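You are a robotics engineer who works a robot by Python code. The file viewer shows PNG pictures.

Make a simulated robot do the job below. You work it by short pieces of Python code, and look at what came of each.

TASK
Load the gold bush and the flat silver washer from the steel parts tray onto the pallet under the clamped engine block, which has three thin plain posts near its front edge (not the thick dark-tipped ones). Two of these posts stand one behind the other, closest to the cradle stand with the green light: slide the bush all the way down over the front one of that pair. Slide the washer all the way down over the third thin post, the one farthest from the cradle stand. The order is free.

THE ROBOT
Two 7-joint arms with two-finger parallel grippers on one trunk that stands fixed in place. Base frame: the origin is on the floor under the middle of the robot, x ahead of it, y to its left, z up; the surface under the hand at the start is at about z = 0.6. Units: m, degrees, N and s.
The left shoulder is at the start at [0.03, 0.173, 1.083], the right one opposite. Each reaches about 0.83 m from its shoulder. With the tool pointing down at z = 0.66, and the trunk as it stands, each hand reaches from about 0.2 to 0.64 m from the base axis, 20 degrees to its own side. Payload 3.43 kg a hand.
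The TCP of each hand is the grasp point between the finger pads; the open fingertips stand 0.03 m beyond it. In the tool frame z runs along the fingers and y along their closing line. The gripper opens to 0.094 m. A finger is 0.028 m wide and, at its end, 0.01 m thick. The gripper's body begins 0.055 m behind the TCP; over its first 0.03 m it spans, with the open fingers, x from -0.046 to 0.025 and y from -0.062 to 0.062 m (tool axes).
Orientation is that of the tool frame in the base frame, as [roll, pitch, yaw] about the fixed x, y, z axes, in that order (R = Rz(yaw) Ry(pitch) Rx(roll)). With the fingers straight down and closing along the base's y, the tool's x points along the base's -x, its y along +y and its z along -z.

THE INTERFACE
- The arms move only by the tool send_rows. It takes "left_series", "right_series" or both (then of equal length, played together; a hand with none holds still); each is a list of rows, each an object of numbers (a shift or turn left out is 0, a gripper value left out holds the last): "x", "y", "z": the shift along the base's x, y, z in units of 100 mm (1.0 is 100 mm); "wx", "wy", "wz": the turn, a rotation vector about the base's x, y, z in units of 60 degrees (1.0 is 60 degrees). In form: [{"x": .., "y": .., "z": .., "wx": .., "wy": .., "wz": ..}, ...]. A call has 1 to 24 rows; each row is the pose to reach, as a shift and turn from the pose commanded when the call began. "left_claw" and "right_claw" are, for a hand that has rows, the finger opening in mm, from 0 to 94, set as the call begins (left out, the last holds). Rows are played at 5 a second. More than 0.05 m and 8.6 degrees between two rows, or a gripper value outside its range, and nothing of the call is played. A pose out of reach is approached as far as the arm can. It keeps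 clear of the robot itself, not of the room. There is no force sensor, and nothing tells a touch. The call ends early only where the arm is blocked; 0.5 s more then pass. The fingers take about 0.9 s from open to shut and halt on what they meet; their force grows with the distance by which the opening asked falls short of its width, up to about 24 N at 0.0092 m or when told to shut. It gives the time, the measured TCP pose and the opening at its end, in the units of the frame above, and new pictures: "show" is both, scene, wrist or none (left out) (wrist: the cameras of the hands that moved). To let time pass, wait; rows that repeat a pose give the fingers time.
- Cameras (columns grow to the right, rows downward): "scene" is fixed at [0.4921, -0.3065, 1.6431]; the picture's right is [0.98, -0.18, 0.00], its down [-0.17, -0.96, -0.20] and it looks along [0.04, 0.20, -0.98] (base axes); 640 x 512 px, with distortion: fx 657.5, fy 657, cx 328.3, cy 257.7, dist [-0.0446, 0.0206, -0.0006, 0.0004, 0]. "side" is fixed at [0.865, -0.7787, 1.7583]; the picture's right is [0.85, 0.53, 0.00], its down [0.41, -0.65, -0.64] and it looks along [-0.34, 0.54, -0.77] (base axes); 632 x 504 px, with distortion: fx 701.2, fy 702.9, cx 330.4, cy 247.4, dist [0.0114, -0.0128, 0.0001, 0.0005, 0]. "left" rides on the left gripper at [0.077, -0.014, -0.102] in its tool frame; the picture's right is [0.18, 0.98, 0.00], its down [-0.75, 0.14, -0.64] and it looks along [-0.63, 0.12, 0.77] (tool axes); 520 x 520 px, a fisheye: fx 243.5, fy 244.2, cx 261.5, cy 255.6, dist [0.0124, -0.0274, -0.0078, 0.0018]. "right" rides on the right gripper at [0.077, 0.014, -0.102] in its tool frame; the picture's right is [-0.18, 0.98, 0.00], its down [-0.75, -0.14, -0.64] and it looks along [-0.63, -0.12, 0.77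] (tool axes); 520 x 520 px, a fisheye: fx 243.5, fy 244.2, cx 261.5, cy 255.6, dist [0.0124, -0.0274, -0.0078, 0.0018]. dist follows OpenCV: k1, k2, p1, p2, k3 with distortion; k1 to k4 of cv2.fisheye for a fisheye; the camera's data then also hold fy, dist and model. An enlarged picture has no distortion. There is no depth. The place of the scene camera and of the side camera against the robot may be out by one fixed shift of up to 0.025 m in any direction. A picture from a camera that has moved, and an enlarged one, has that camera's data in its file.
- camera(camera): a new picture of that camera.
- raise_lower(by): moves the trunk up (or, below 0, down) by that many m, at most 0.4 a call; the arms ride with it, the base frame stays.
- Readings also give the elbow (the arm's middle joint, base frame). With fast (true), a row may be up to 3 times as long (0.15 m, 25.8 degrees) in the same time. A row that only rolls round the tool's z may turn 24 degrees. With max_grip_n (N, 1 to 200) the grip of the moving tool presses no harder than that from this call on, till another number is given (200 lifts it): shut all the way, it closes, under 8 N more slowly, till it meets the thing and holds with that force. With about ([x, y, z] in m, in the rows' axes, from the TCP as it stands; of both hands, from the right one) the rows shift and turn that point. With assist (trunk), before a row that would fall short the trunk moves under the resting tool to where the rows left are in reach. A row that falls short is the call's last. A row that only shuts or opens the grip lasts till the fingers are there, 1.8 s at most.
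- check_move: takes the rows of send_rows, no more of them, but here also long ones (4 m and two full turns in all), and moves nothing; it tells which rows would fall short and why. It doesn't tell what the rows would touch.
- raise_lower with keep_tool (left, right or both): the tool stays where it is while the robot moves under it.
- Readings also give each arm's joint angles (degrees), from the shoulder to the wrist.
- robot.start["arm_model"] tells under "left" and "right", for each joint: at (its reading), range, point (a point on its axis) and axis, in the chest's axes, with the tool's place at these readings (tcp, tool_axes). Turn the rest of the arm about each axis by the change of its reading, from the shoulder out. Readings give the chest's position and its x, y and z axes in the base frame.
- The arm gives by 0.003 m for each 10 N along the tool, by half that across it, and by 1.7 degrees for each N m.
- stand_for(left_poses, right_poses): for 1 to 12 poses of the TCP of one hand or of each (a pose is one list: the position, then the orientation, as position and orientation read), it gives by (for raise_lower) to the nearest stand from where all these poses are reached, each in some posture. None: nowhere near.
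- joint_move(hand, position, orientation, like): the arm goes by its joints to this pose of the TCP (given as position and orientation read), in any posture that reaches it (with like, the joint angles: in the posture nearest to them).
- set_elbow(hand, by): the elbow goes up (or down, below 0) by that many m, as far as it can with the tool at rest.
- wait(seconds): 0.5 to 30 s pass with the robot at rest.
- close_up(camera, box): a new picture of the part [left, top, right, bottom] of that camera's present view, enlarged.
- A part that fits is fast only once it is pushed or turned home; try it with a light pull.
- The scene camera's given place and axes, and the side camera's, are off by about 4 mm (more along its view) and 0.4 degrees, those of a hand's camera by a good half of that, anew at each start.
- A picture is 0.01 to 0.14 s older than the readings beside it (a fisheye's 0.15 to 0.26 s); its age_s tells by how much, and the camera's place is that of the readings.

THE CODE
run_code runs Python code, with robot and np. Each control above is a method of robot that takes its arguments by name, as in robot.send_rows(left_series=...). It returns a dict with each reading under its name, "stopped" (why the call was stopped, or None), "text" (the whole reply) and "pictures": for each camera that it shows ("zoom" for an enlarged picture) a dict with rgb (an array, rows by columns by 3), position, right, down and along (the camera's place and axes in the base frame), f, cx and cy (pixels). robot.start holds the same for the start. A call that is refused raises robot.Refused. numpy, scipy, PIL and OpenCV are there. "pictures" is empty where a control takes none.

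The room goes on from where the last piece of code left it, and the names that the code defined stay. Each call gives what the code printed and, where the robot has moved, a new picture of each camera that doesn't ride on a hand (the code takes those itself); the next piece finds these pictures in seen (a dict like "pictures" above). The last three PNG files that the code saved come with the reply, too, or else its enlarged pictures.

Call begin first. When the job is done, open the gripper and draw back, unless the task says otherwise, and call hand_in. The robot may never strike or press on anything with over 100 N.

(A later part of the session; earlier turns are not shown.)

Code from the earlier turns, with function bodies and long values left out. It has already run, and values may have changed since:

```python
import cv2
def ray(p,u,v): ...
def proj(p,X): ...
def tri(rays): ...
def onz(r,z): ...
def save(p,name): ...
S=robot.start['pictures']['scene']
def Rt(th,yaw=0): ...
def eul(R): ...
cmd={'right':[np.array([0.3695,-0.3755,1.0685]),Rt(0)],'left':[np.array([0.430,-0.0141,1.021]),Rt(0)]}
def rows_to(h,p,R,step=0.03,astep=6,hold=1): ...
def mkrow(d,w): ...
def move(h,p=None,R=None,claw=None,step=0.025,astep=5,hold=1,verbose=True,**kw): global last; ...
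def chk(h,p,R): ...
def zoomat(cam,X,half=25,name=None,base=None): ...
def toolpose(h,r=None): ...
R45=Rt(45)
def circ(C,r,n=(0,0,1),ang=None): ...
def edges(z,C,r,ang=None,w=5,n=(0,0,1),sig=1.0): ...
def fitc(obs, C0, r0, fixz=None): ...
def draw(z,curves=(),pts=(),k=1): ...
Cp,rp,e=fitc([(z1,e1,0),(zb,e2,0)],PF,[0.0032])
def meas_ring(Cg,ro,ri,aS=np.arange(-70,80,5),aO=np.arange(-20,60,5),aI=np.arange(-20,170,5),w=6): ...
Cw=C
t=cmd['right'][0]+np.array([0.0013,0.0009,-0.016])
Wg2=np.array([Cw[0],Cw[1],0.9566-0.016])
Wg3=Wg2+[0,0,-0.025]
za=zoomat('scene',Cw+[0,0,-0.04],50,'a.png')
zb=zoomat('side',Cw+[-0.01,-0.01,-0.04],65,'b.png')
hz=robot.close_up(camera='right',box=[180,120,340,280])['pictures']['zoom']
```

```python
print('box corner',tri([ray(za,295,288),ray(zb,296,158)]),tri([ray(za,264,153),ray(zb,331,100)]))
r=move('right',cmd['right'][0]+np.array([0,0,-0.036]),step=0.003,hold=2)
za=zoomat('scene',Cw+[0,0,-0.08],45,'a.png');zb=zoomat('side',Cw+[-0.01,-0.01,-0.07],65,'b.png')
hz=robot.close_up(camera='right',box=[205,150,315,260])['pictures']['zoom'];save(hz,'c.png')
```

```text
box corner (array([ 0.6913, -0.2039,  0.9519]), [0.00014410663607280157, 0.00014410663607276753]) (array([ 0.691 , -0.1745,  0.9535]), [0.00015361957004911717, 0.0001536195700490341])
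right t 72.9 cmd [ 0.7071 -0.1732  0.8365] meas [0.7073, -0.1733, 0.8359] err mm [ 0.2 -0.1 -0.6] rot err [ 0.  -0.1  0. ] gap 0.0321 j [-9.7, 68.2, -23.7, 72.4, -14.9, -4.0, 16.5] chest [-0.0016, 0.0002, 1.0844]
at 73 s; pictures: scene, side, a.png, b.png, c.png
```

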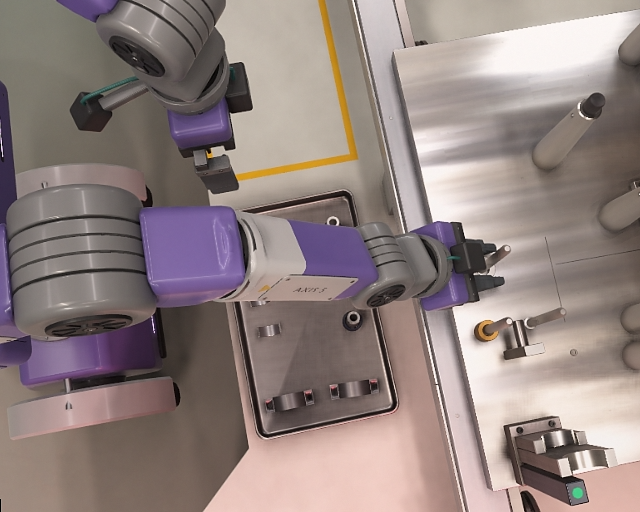

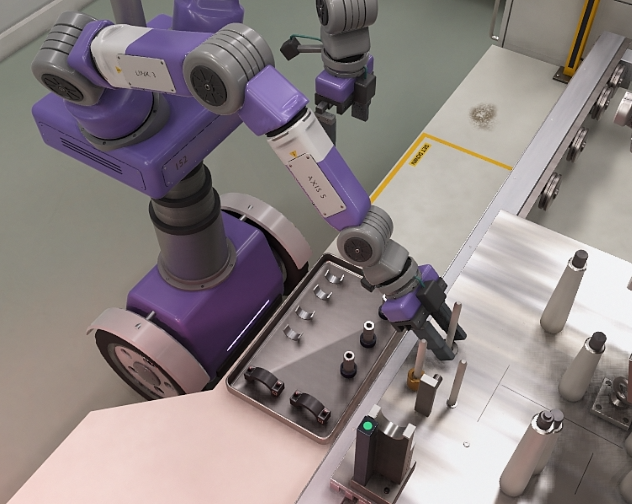

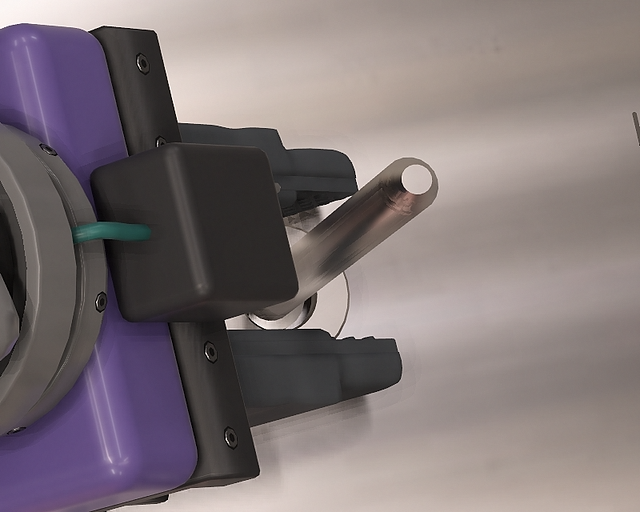

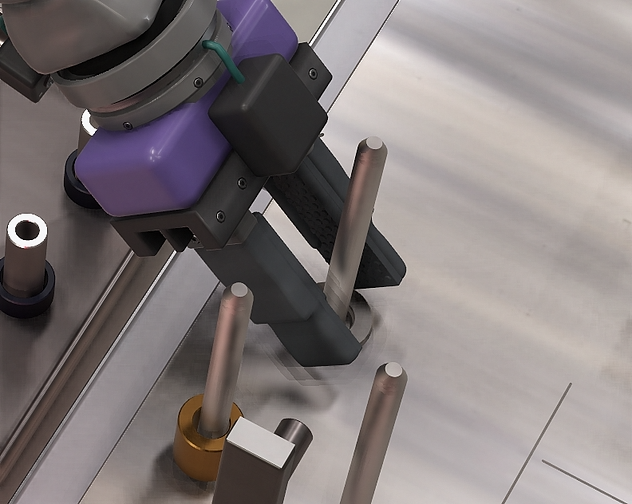

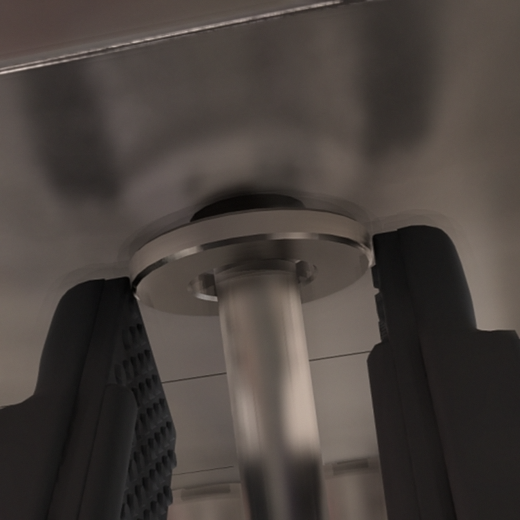

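```python
r=move('right',cmd['right'][0]+np.array([0,0,-0.002]),step=0.001,hold=2)
h0=robot.close_up(camera='right',box=[205,150,315,260])['pictures']['zoom']
r=move('right',claw=42,hold=5)
h1=robot.close_up(camera='right',box=[205,150,315,260])['pictures']['zoom']
r=move('right',cmd['right'][0]+np.array([-0.005,0,0.01]),step=0.004,hold=0)
r=move('right',cmd['right'][0]+np.array([-0.035,0,0.008]),step=0.006,hold=1)
h2=robot.close_up(camera='right',box=[200,130,310,240])['pictures']['zoom']
save(np.hstack([h0['rgb'],h1['rgb'],h2['rgb']]),'c.png')
r=move('right',[0.53,-0.2,0.90],step=0.02,hold=1)
za=zoomat('scene',Cw+[0,0,-0.10],30,'a.png');zb=zoomat('side',Cw+[0,0,-0.11],30,'b.png')
```

```text
right t 74.0 cmd [ 0.7071 -0.1732  0.8345] meas [0.7077, -0.1732, 0.8339] err mm [ 0.6 -0.  -0.6] rot err [ 0.  -0.1  0. ] gap 0.0321 j [-9.6, 68.5, -23.8, 72.3, -14.8, -4.1, 16.5] chest [-0.0016, 0.0002, 1.0844]
right t 75.8 cmd [ 0.7071 -0.1732  0.8345] meas [0.7077, -0.1732, 0.8339] err mm [ 0.6 -0.  -0.6] rot err [ 0.  -0.1  0. ] gap 0.042 j [-9.6, 68.5, -23.8, 72.3, -14.8, -4.1, 16.5] chest [-0.0016, 0.0002, 1.0844]
right t 76.9 cmd [ 0.7021 -0.1732  0.8445] meas [0.7023, -0.1733, 0.8445] err mm [ 0.2 -0.1  0. ] rot err [-0.  0.  0.] gap 0.042 j [-10.6, 66.5, -24.2, 74.9, -14.7, -4.5, 16.4] chest [-0.0016, 0.0002, 1.0844]
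right t 78.3 cmd [ 0.6671 -0.1732  0.8525] meas [0.6674, -0.1728, 0.8529] err mm [0.3 0.4 0.4] rot err [ 0.07 -0.2   0.07] gap 0.042 j [-14.8, 61.9, -27.8, 86.6, -12.9, -10.8, 16.3] chest [-0.0017, 0.0002, 1.0844]
right t 80.5 cmd [ 0.53 -0.2   0.9 ] meas [0.5298, -0.2002, 0.8999] err mm [-0.2 -0.2 -0.1] rot err [ 0.  -0.1  0. ] gap 0.042 j [-26.5, 44.1, -39.4, 123.2, -14.9, -27.7, 15.2] chest [-0.0014, 0.0001, 1.0843]
at 80 s; pictures: scene, side, c.png, a.png, b.png
```

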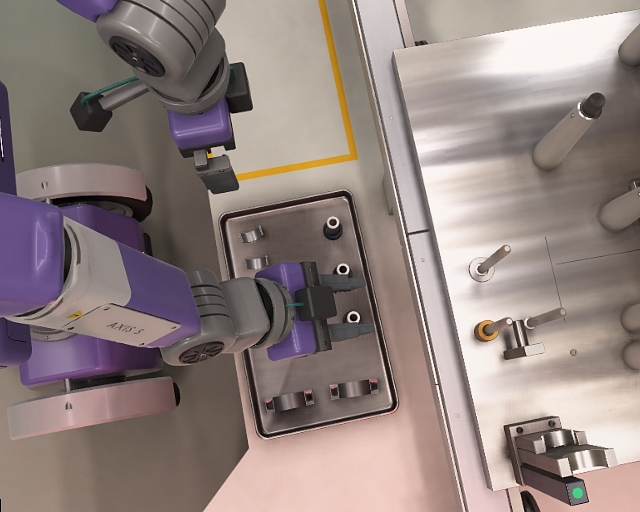

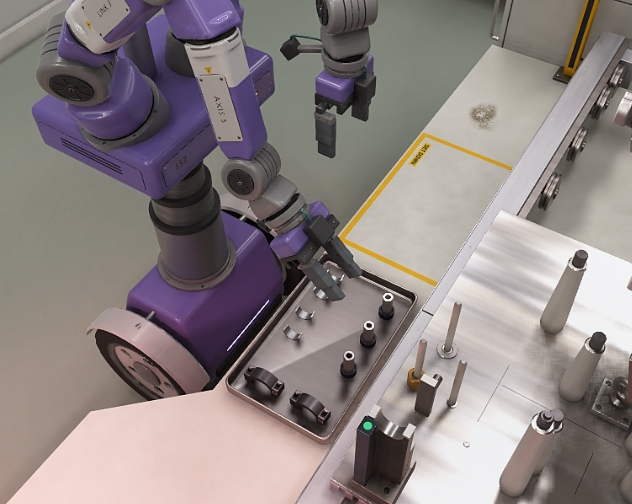

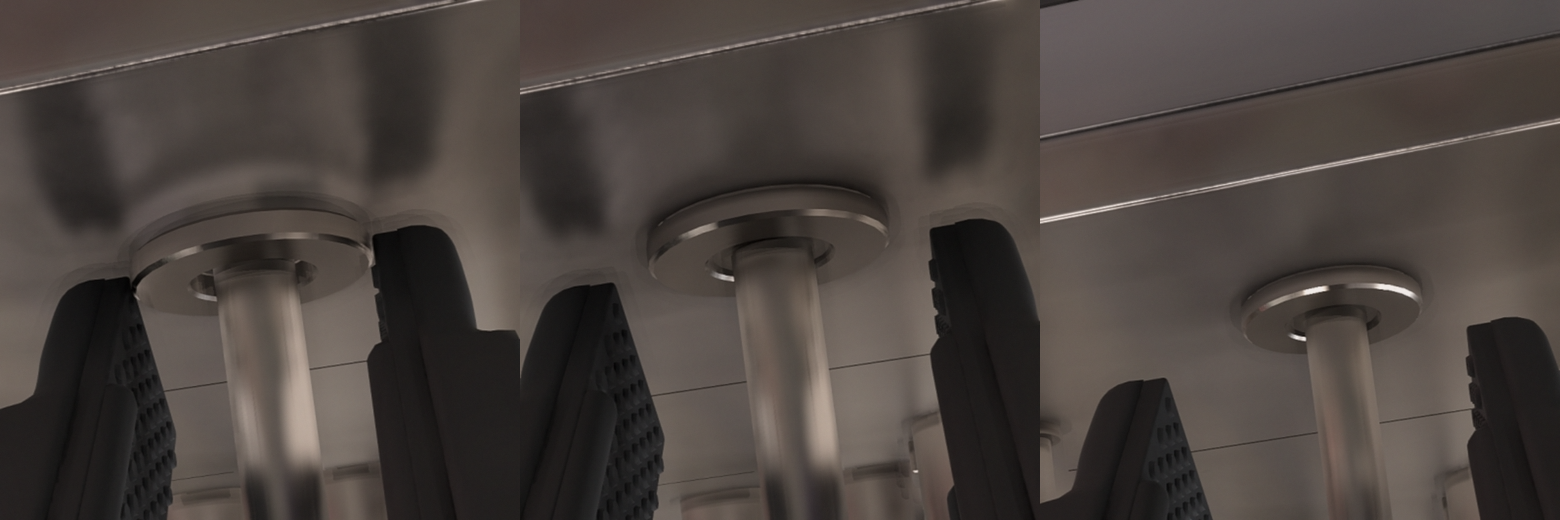

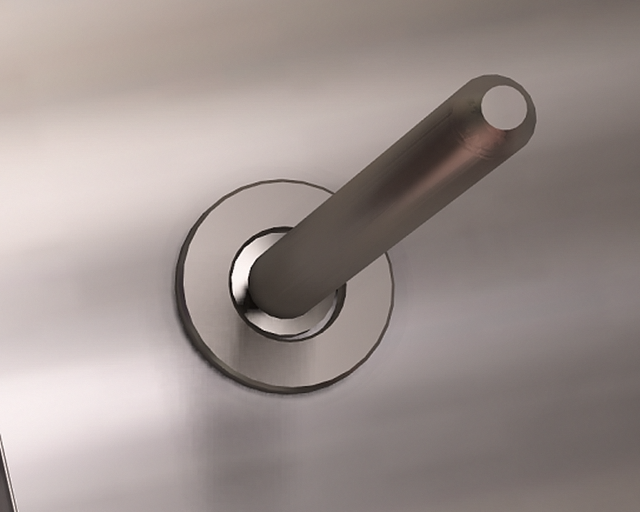

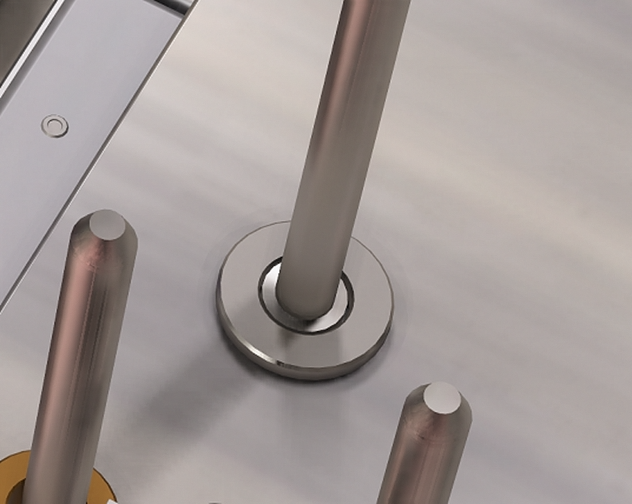

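```python
r=move('right',[0.45,-0.36,1.0],Rt(15),claw=94,step=0.025,max_grip_n=200)
r=robot.wait(seconds=2)
Wf=meas_ring([Cw[0],Cw[1],0.8075],0.0157,0.0086,aS=np.arange(70,300,5),aO=np.arange(-120,60,5),aI=np.arange(-150,30,5))
Bf=meas_ring([Cp[0],Cp[1],0.8297],0.0123,0.007,aS=np.arange(70,300,5),aO=np.arange(-170,-60,5),aI=np.arange(-170,-60,5))
print('washer top above collar top mm',(Wf[2]-0.8063)*1000,'bush top above collar top mm (bush is 23 tall)',(Bf[2]-0.8067)*1000)
zb=zoomat('side',[0.71,-0.23,0.85],65,'b.png')
n=robot.camera(camera='scene')['pictures']['scene']
save(np.hstack([cv2.resize(S['rgb'][180:450,200:410],None,fx=2,fy=2),cv2.resize(n['rgb'][180:450,200:410],None,fx=2,fy=2)]),'c.png')
```

```text
right t 82.8 cmd [ 0.45 -0.36  1.  ] meas [0.4497, -0.3593, 1.0007] err mm [-0.3  0.7  0.7] rot err [0.1  0.1  0.13] gap 0.094 j [18.6, 15.6, -2.0, 106.7, -19.9, 38.0, -9.6] chest [-0.0013, 0.0003, 1.0843]
ring [ 0.7148 -0.1888  0.8088] [0.0157 0.0084] 0.10007241432054975
ring [ 0.6996 -0.2681  0.8327] [0.0124 0.0075] 0.07587058522175692
washer top above collar top mm 2.4747237622657625 bush top above collar top mm (bush is 23 tall) 26.025090000297403
at 85 s; pictures: scene, side, a.png, b.png, c.png
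```

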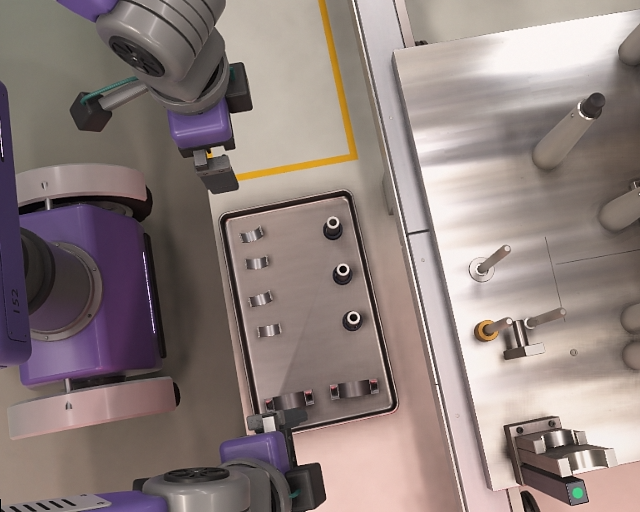

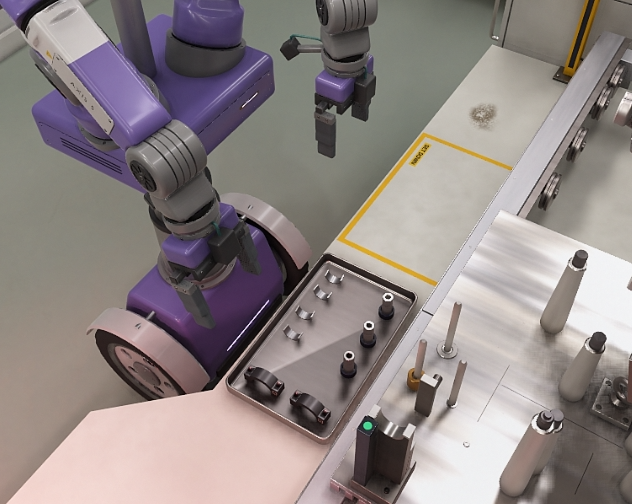

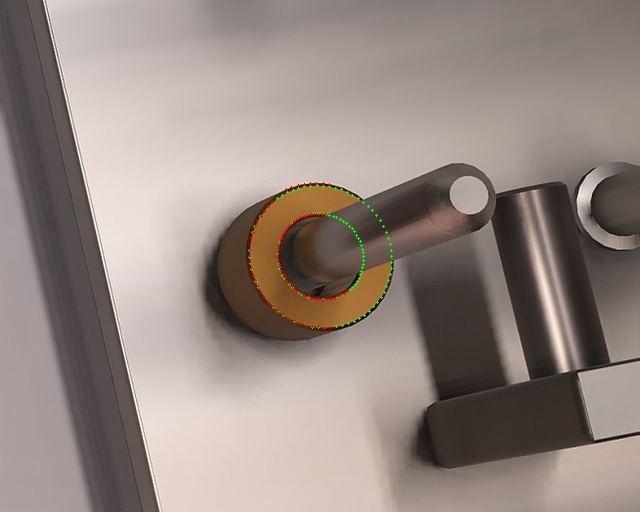

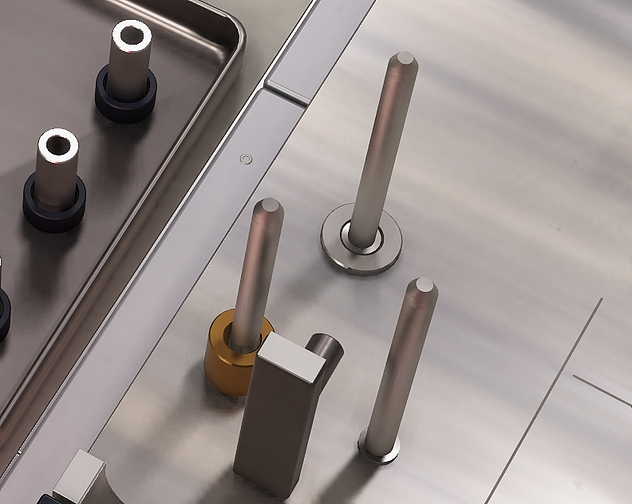

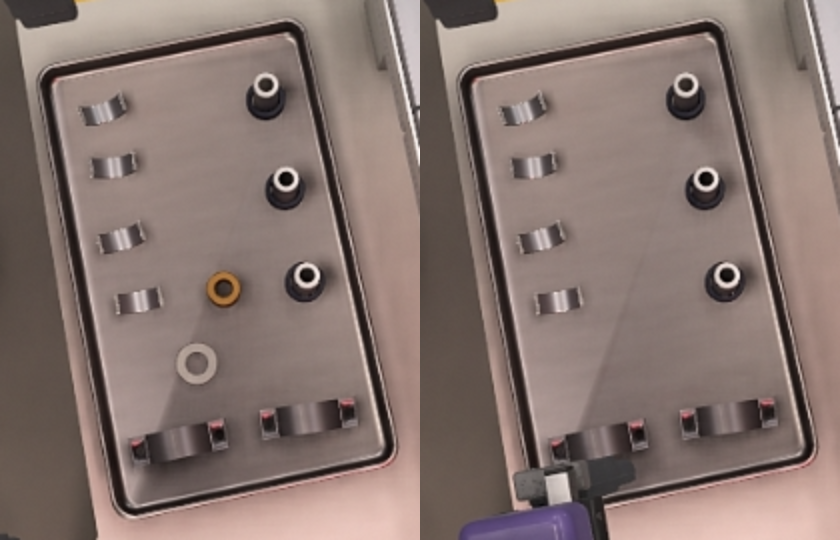

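```python
za=zoomat('side',[0.7612,-0.2674,0.806],18);zb=zoomat('side',[0.6998,-0.2672,0.815],22)
save(np.hstack([za['rgb'],zb['rgb']]),'a.png')
r=move('right',[0.53,-0.21,0.90],R45,step=0.025)
r=move('right',[0.62,-0.215,0.845],step=0.012,hold=2)
hc=robot.camera(camera='right')['pictures']['right']
u,v=proj(hc,np.array([0.72,-0.2675,0.812])+[0.003,0.0155,-0.005])[0];print(u,v)
hz=robot.close_up(camera='right',box=[int(u-45),int(v-45),int(u+45),int(v+45)])['pictures']['zoom']
save(cv2.resize(np.clip(hz['rgb'][::-1,::-1].astype(float)*1.7,0,255).astype(np.uint8),None,fx=2,fy=2,interpolation=cv2.INTER_CUBIC),'b.png')
save(hc,'c.png')
```

```text
right t 86.8 cmd [ 0.53 -0.21  0.9 ] meas [0.5315, -0.2102, 0.9004] err mm [ 1.5 -0.2  0.4] rot err [ 0.14 -0.    0.04] gap 0.094 j [-27.0, 44.7, -42.0, 122.8, -20.3, -28.1, 20.4] chest [-0.0018, -0.0001, 1.084]
right t 89.1 cmd [ 0.62  -0.215  0.845] meas [0.6183, -0.2148, 0.8447] err mm [-1.7  0.2 -0.3] rot err [0.14 0.1  0.14] gap 0.094 j [-14.7, 57.8, -32.9, 99.2, -23.6, -20.7, 24.7] chest [-0.0017, 0.0002, 1.084]
234.25537436864522 224.56855142093443
at 89 s; pictures: scene, side, a.png, b.png, c.png
```

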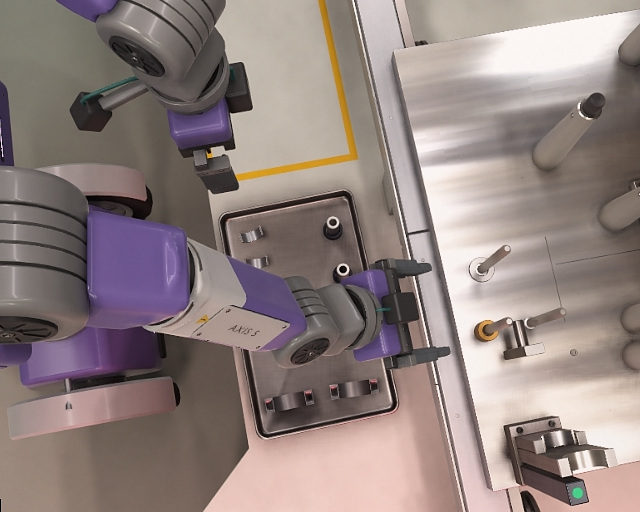

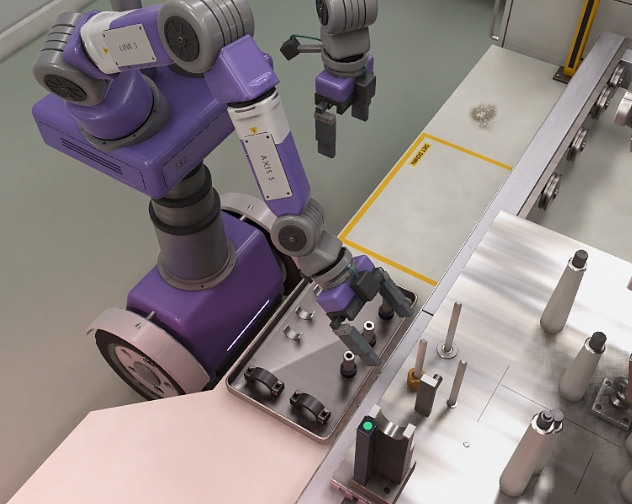

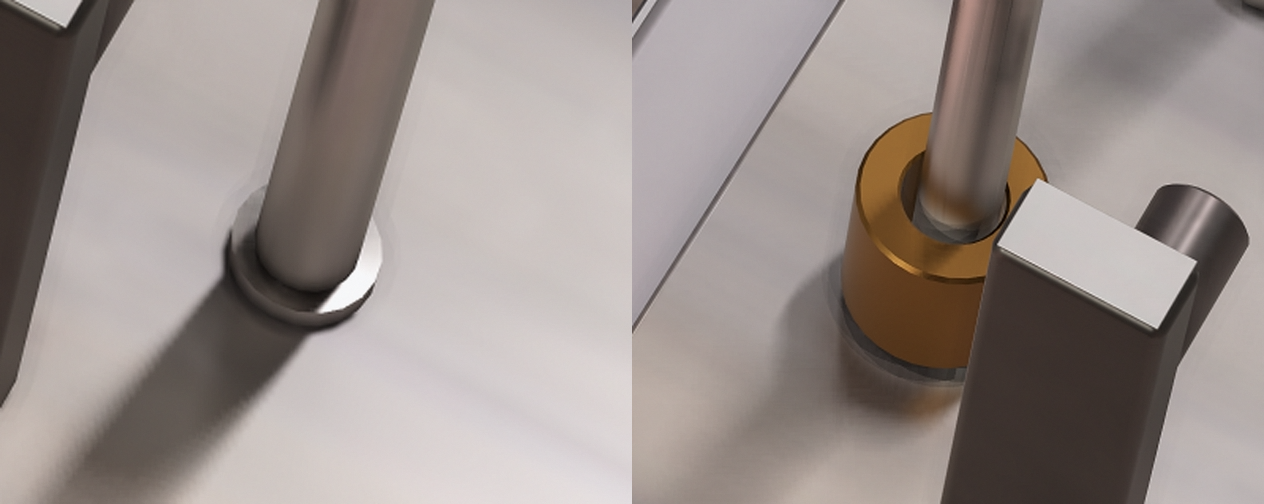

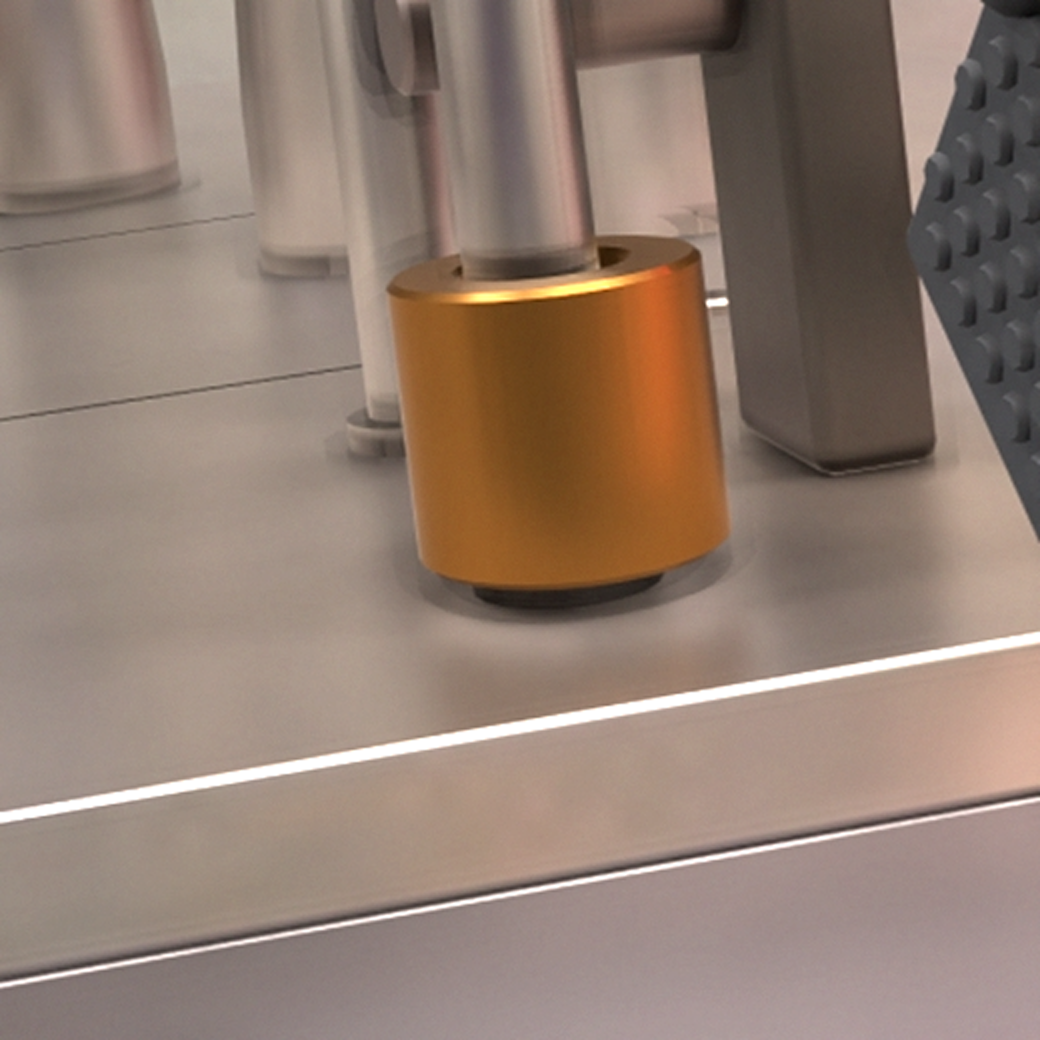

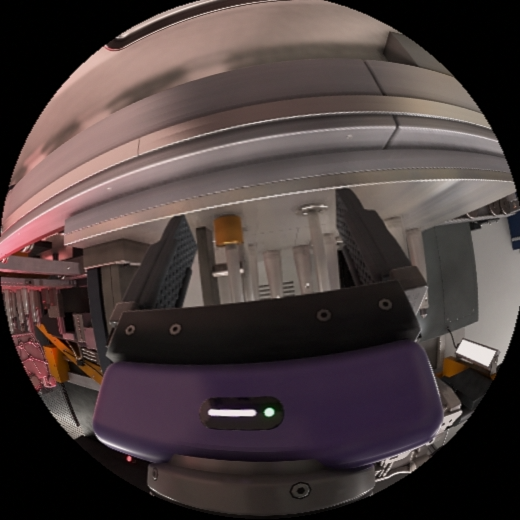

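```python
r=move('right',[0.53,-0.22,0.91],step=0.02,hold=0)
r=move('right',[0.40,-0.38,1.04],Rt(5),step=0.025,hold=2)
r=robot.wait(seconds=1)
zb=zoomat('side',[0.71,-0.23,0.85],65,'b.png')
```

```text
right t 90.7 cmd [ 0.53 -0.22  0.91] meas [0.5307, -0.2211, 0.9108] err mm [ 0.7 -1.1  0.8] rot err [ 0.14 -0.    0.04] gap 0.094 j [-26.0, 42.2, -42.3, 122.9, -23.1, -26.8, 20.8] chest [-0.0018, 0.0002, 1.0842]
right t 93.4 cmd [ 0.4  -0.38  1.04] meas [0.4012, -0.3795, 1.0414] err mm [1.2 0.5 1.4] rot err [ 0.2  -0.1   0.02] gap 0.094 j [22.1, 10.3, 0.7, 103.8, -20.3, 55.3, -12.3] chest [-0.0016, 0.0001, 1.0842]
at 94 s; pictures: scene, side, b.png
```

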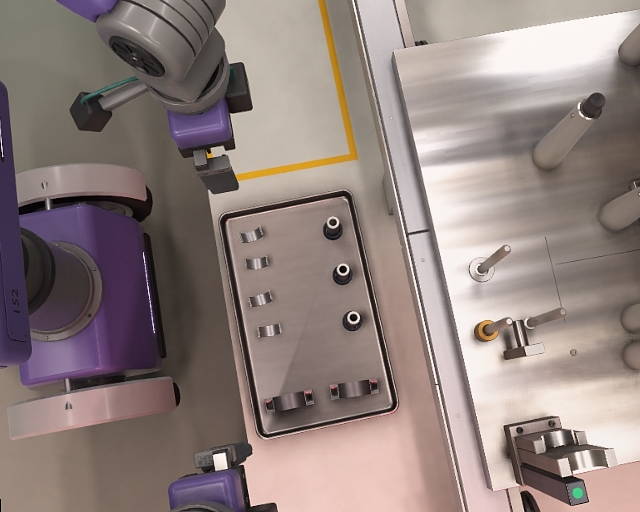

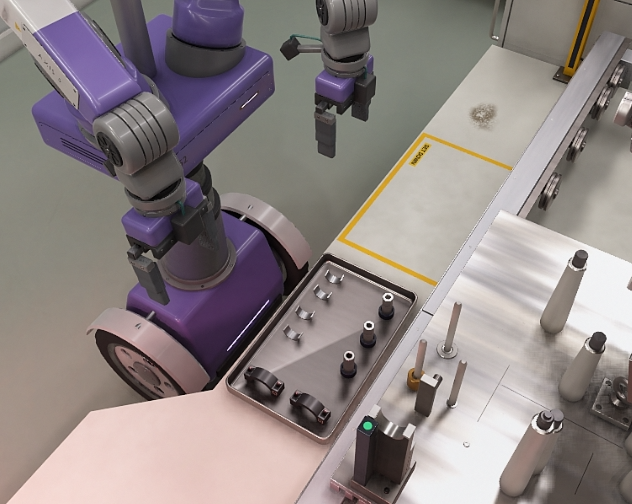

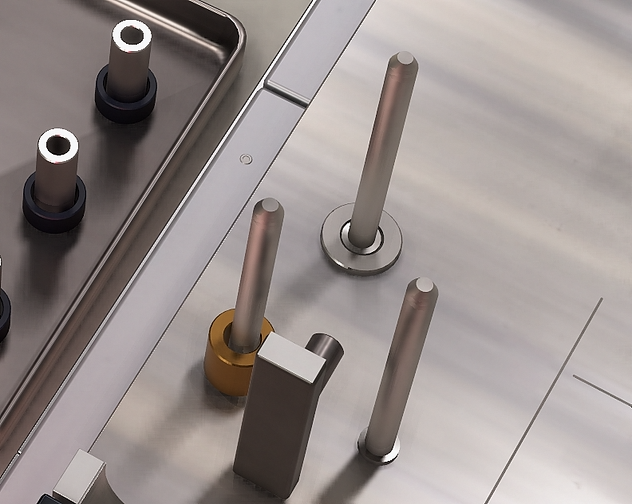

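Request:
hand_in()

```text
Handed in.
```

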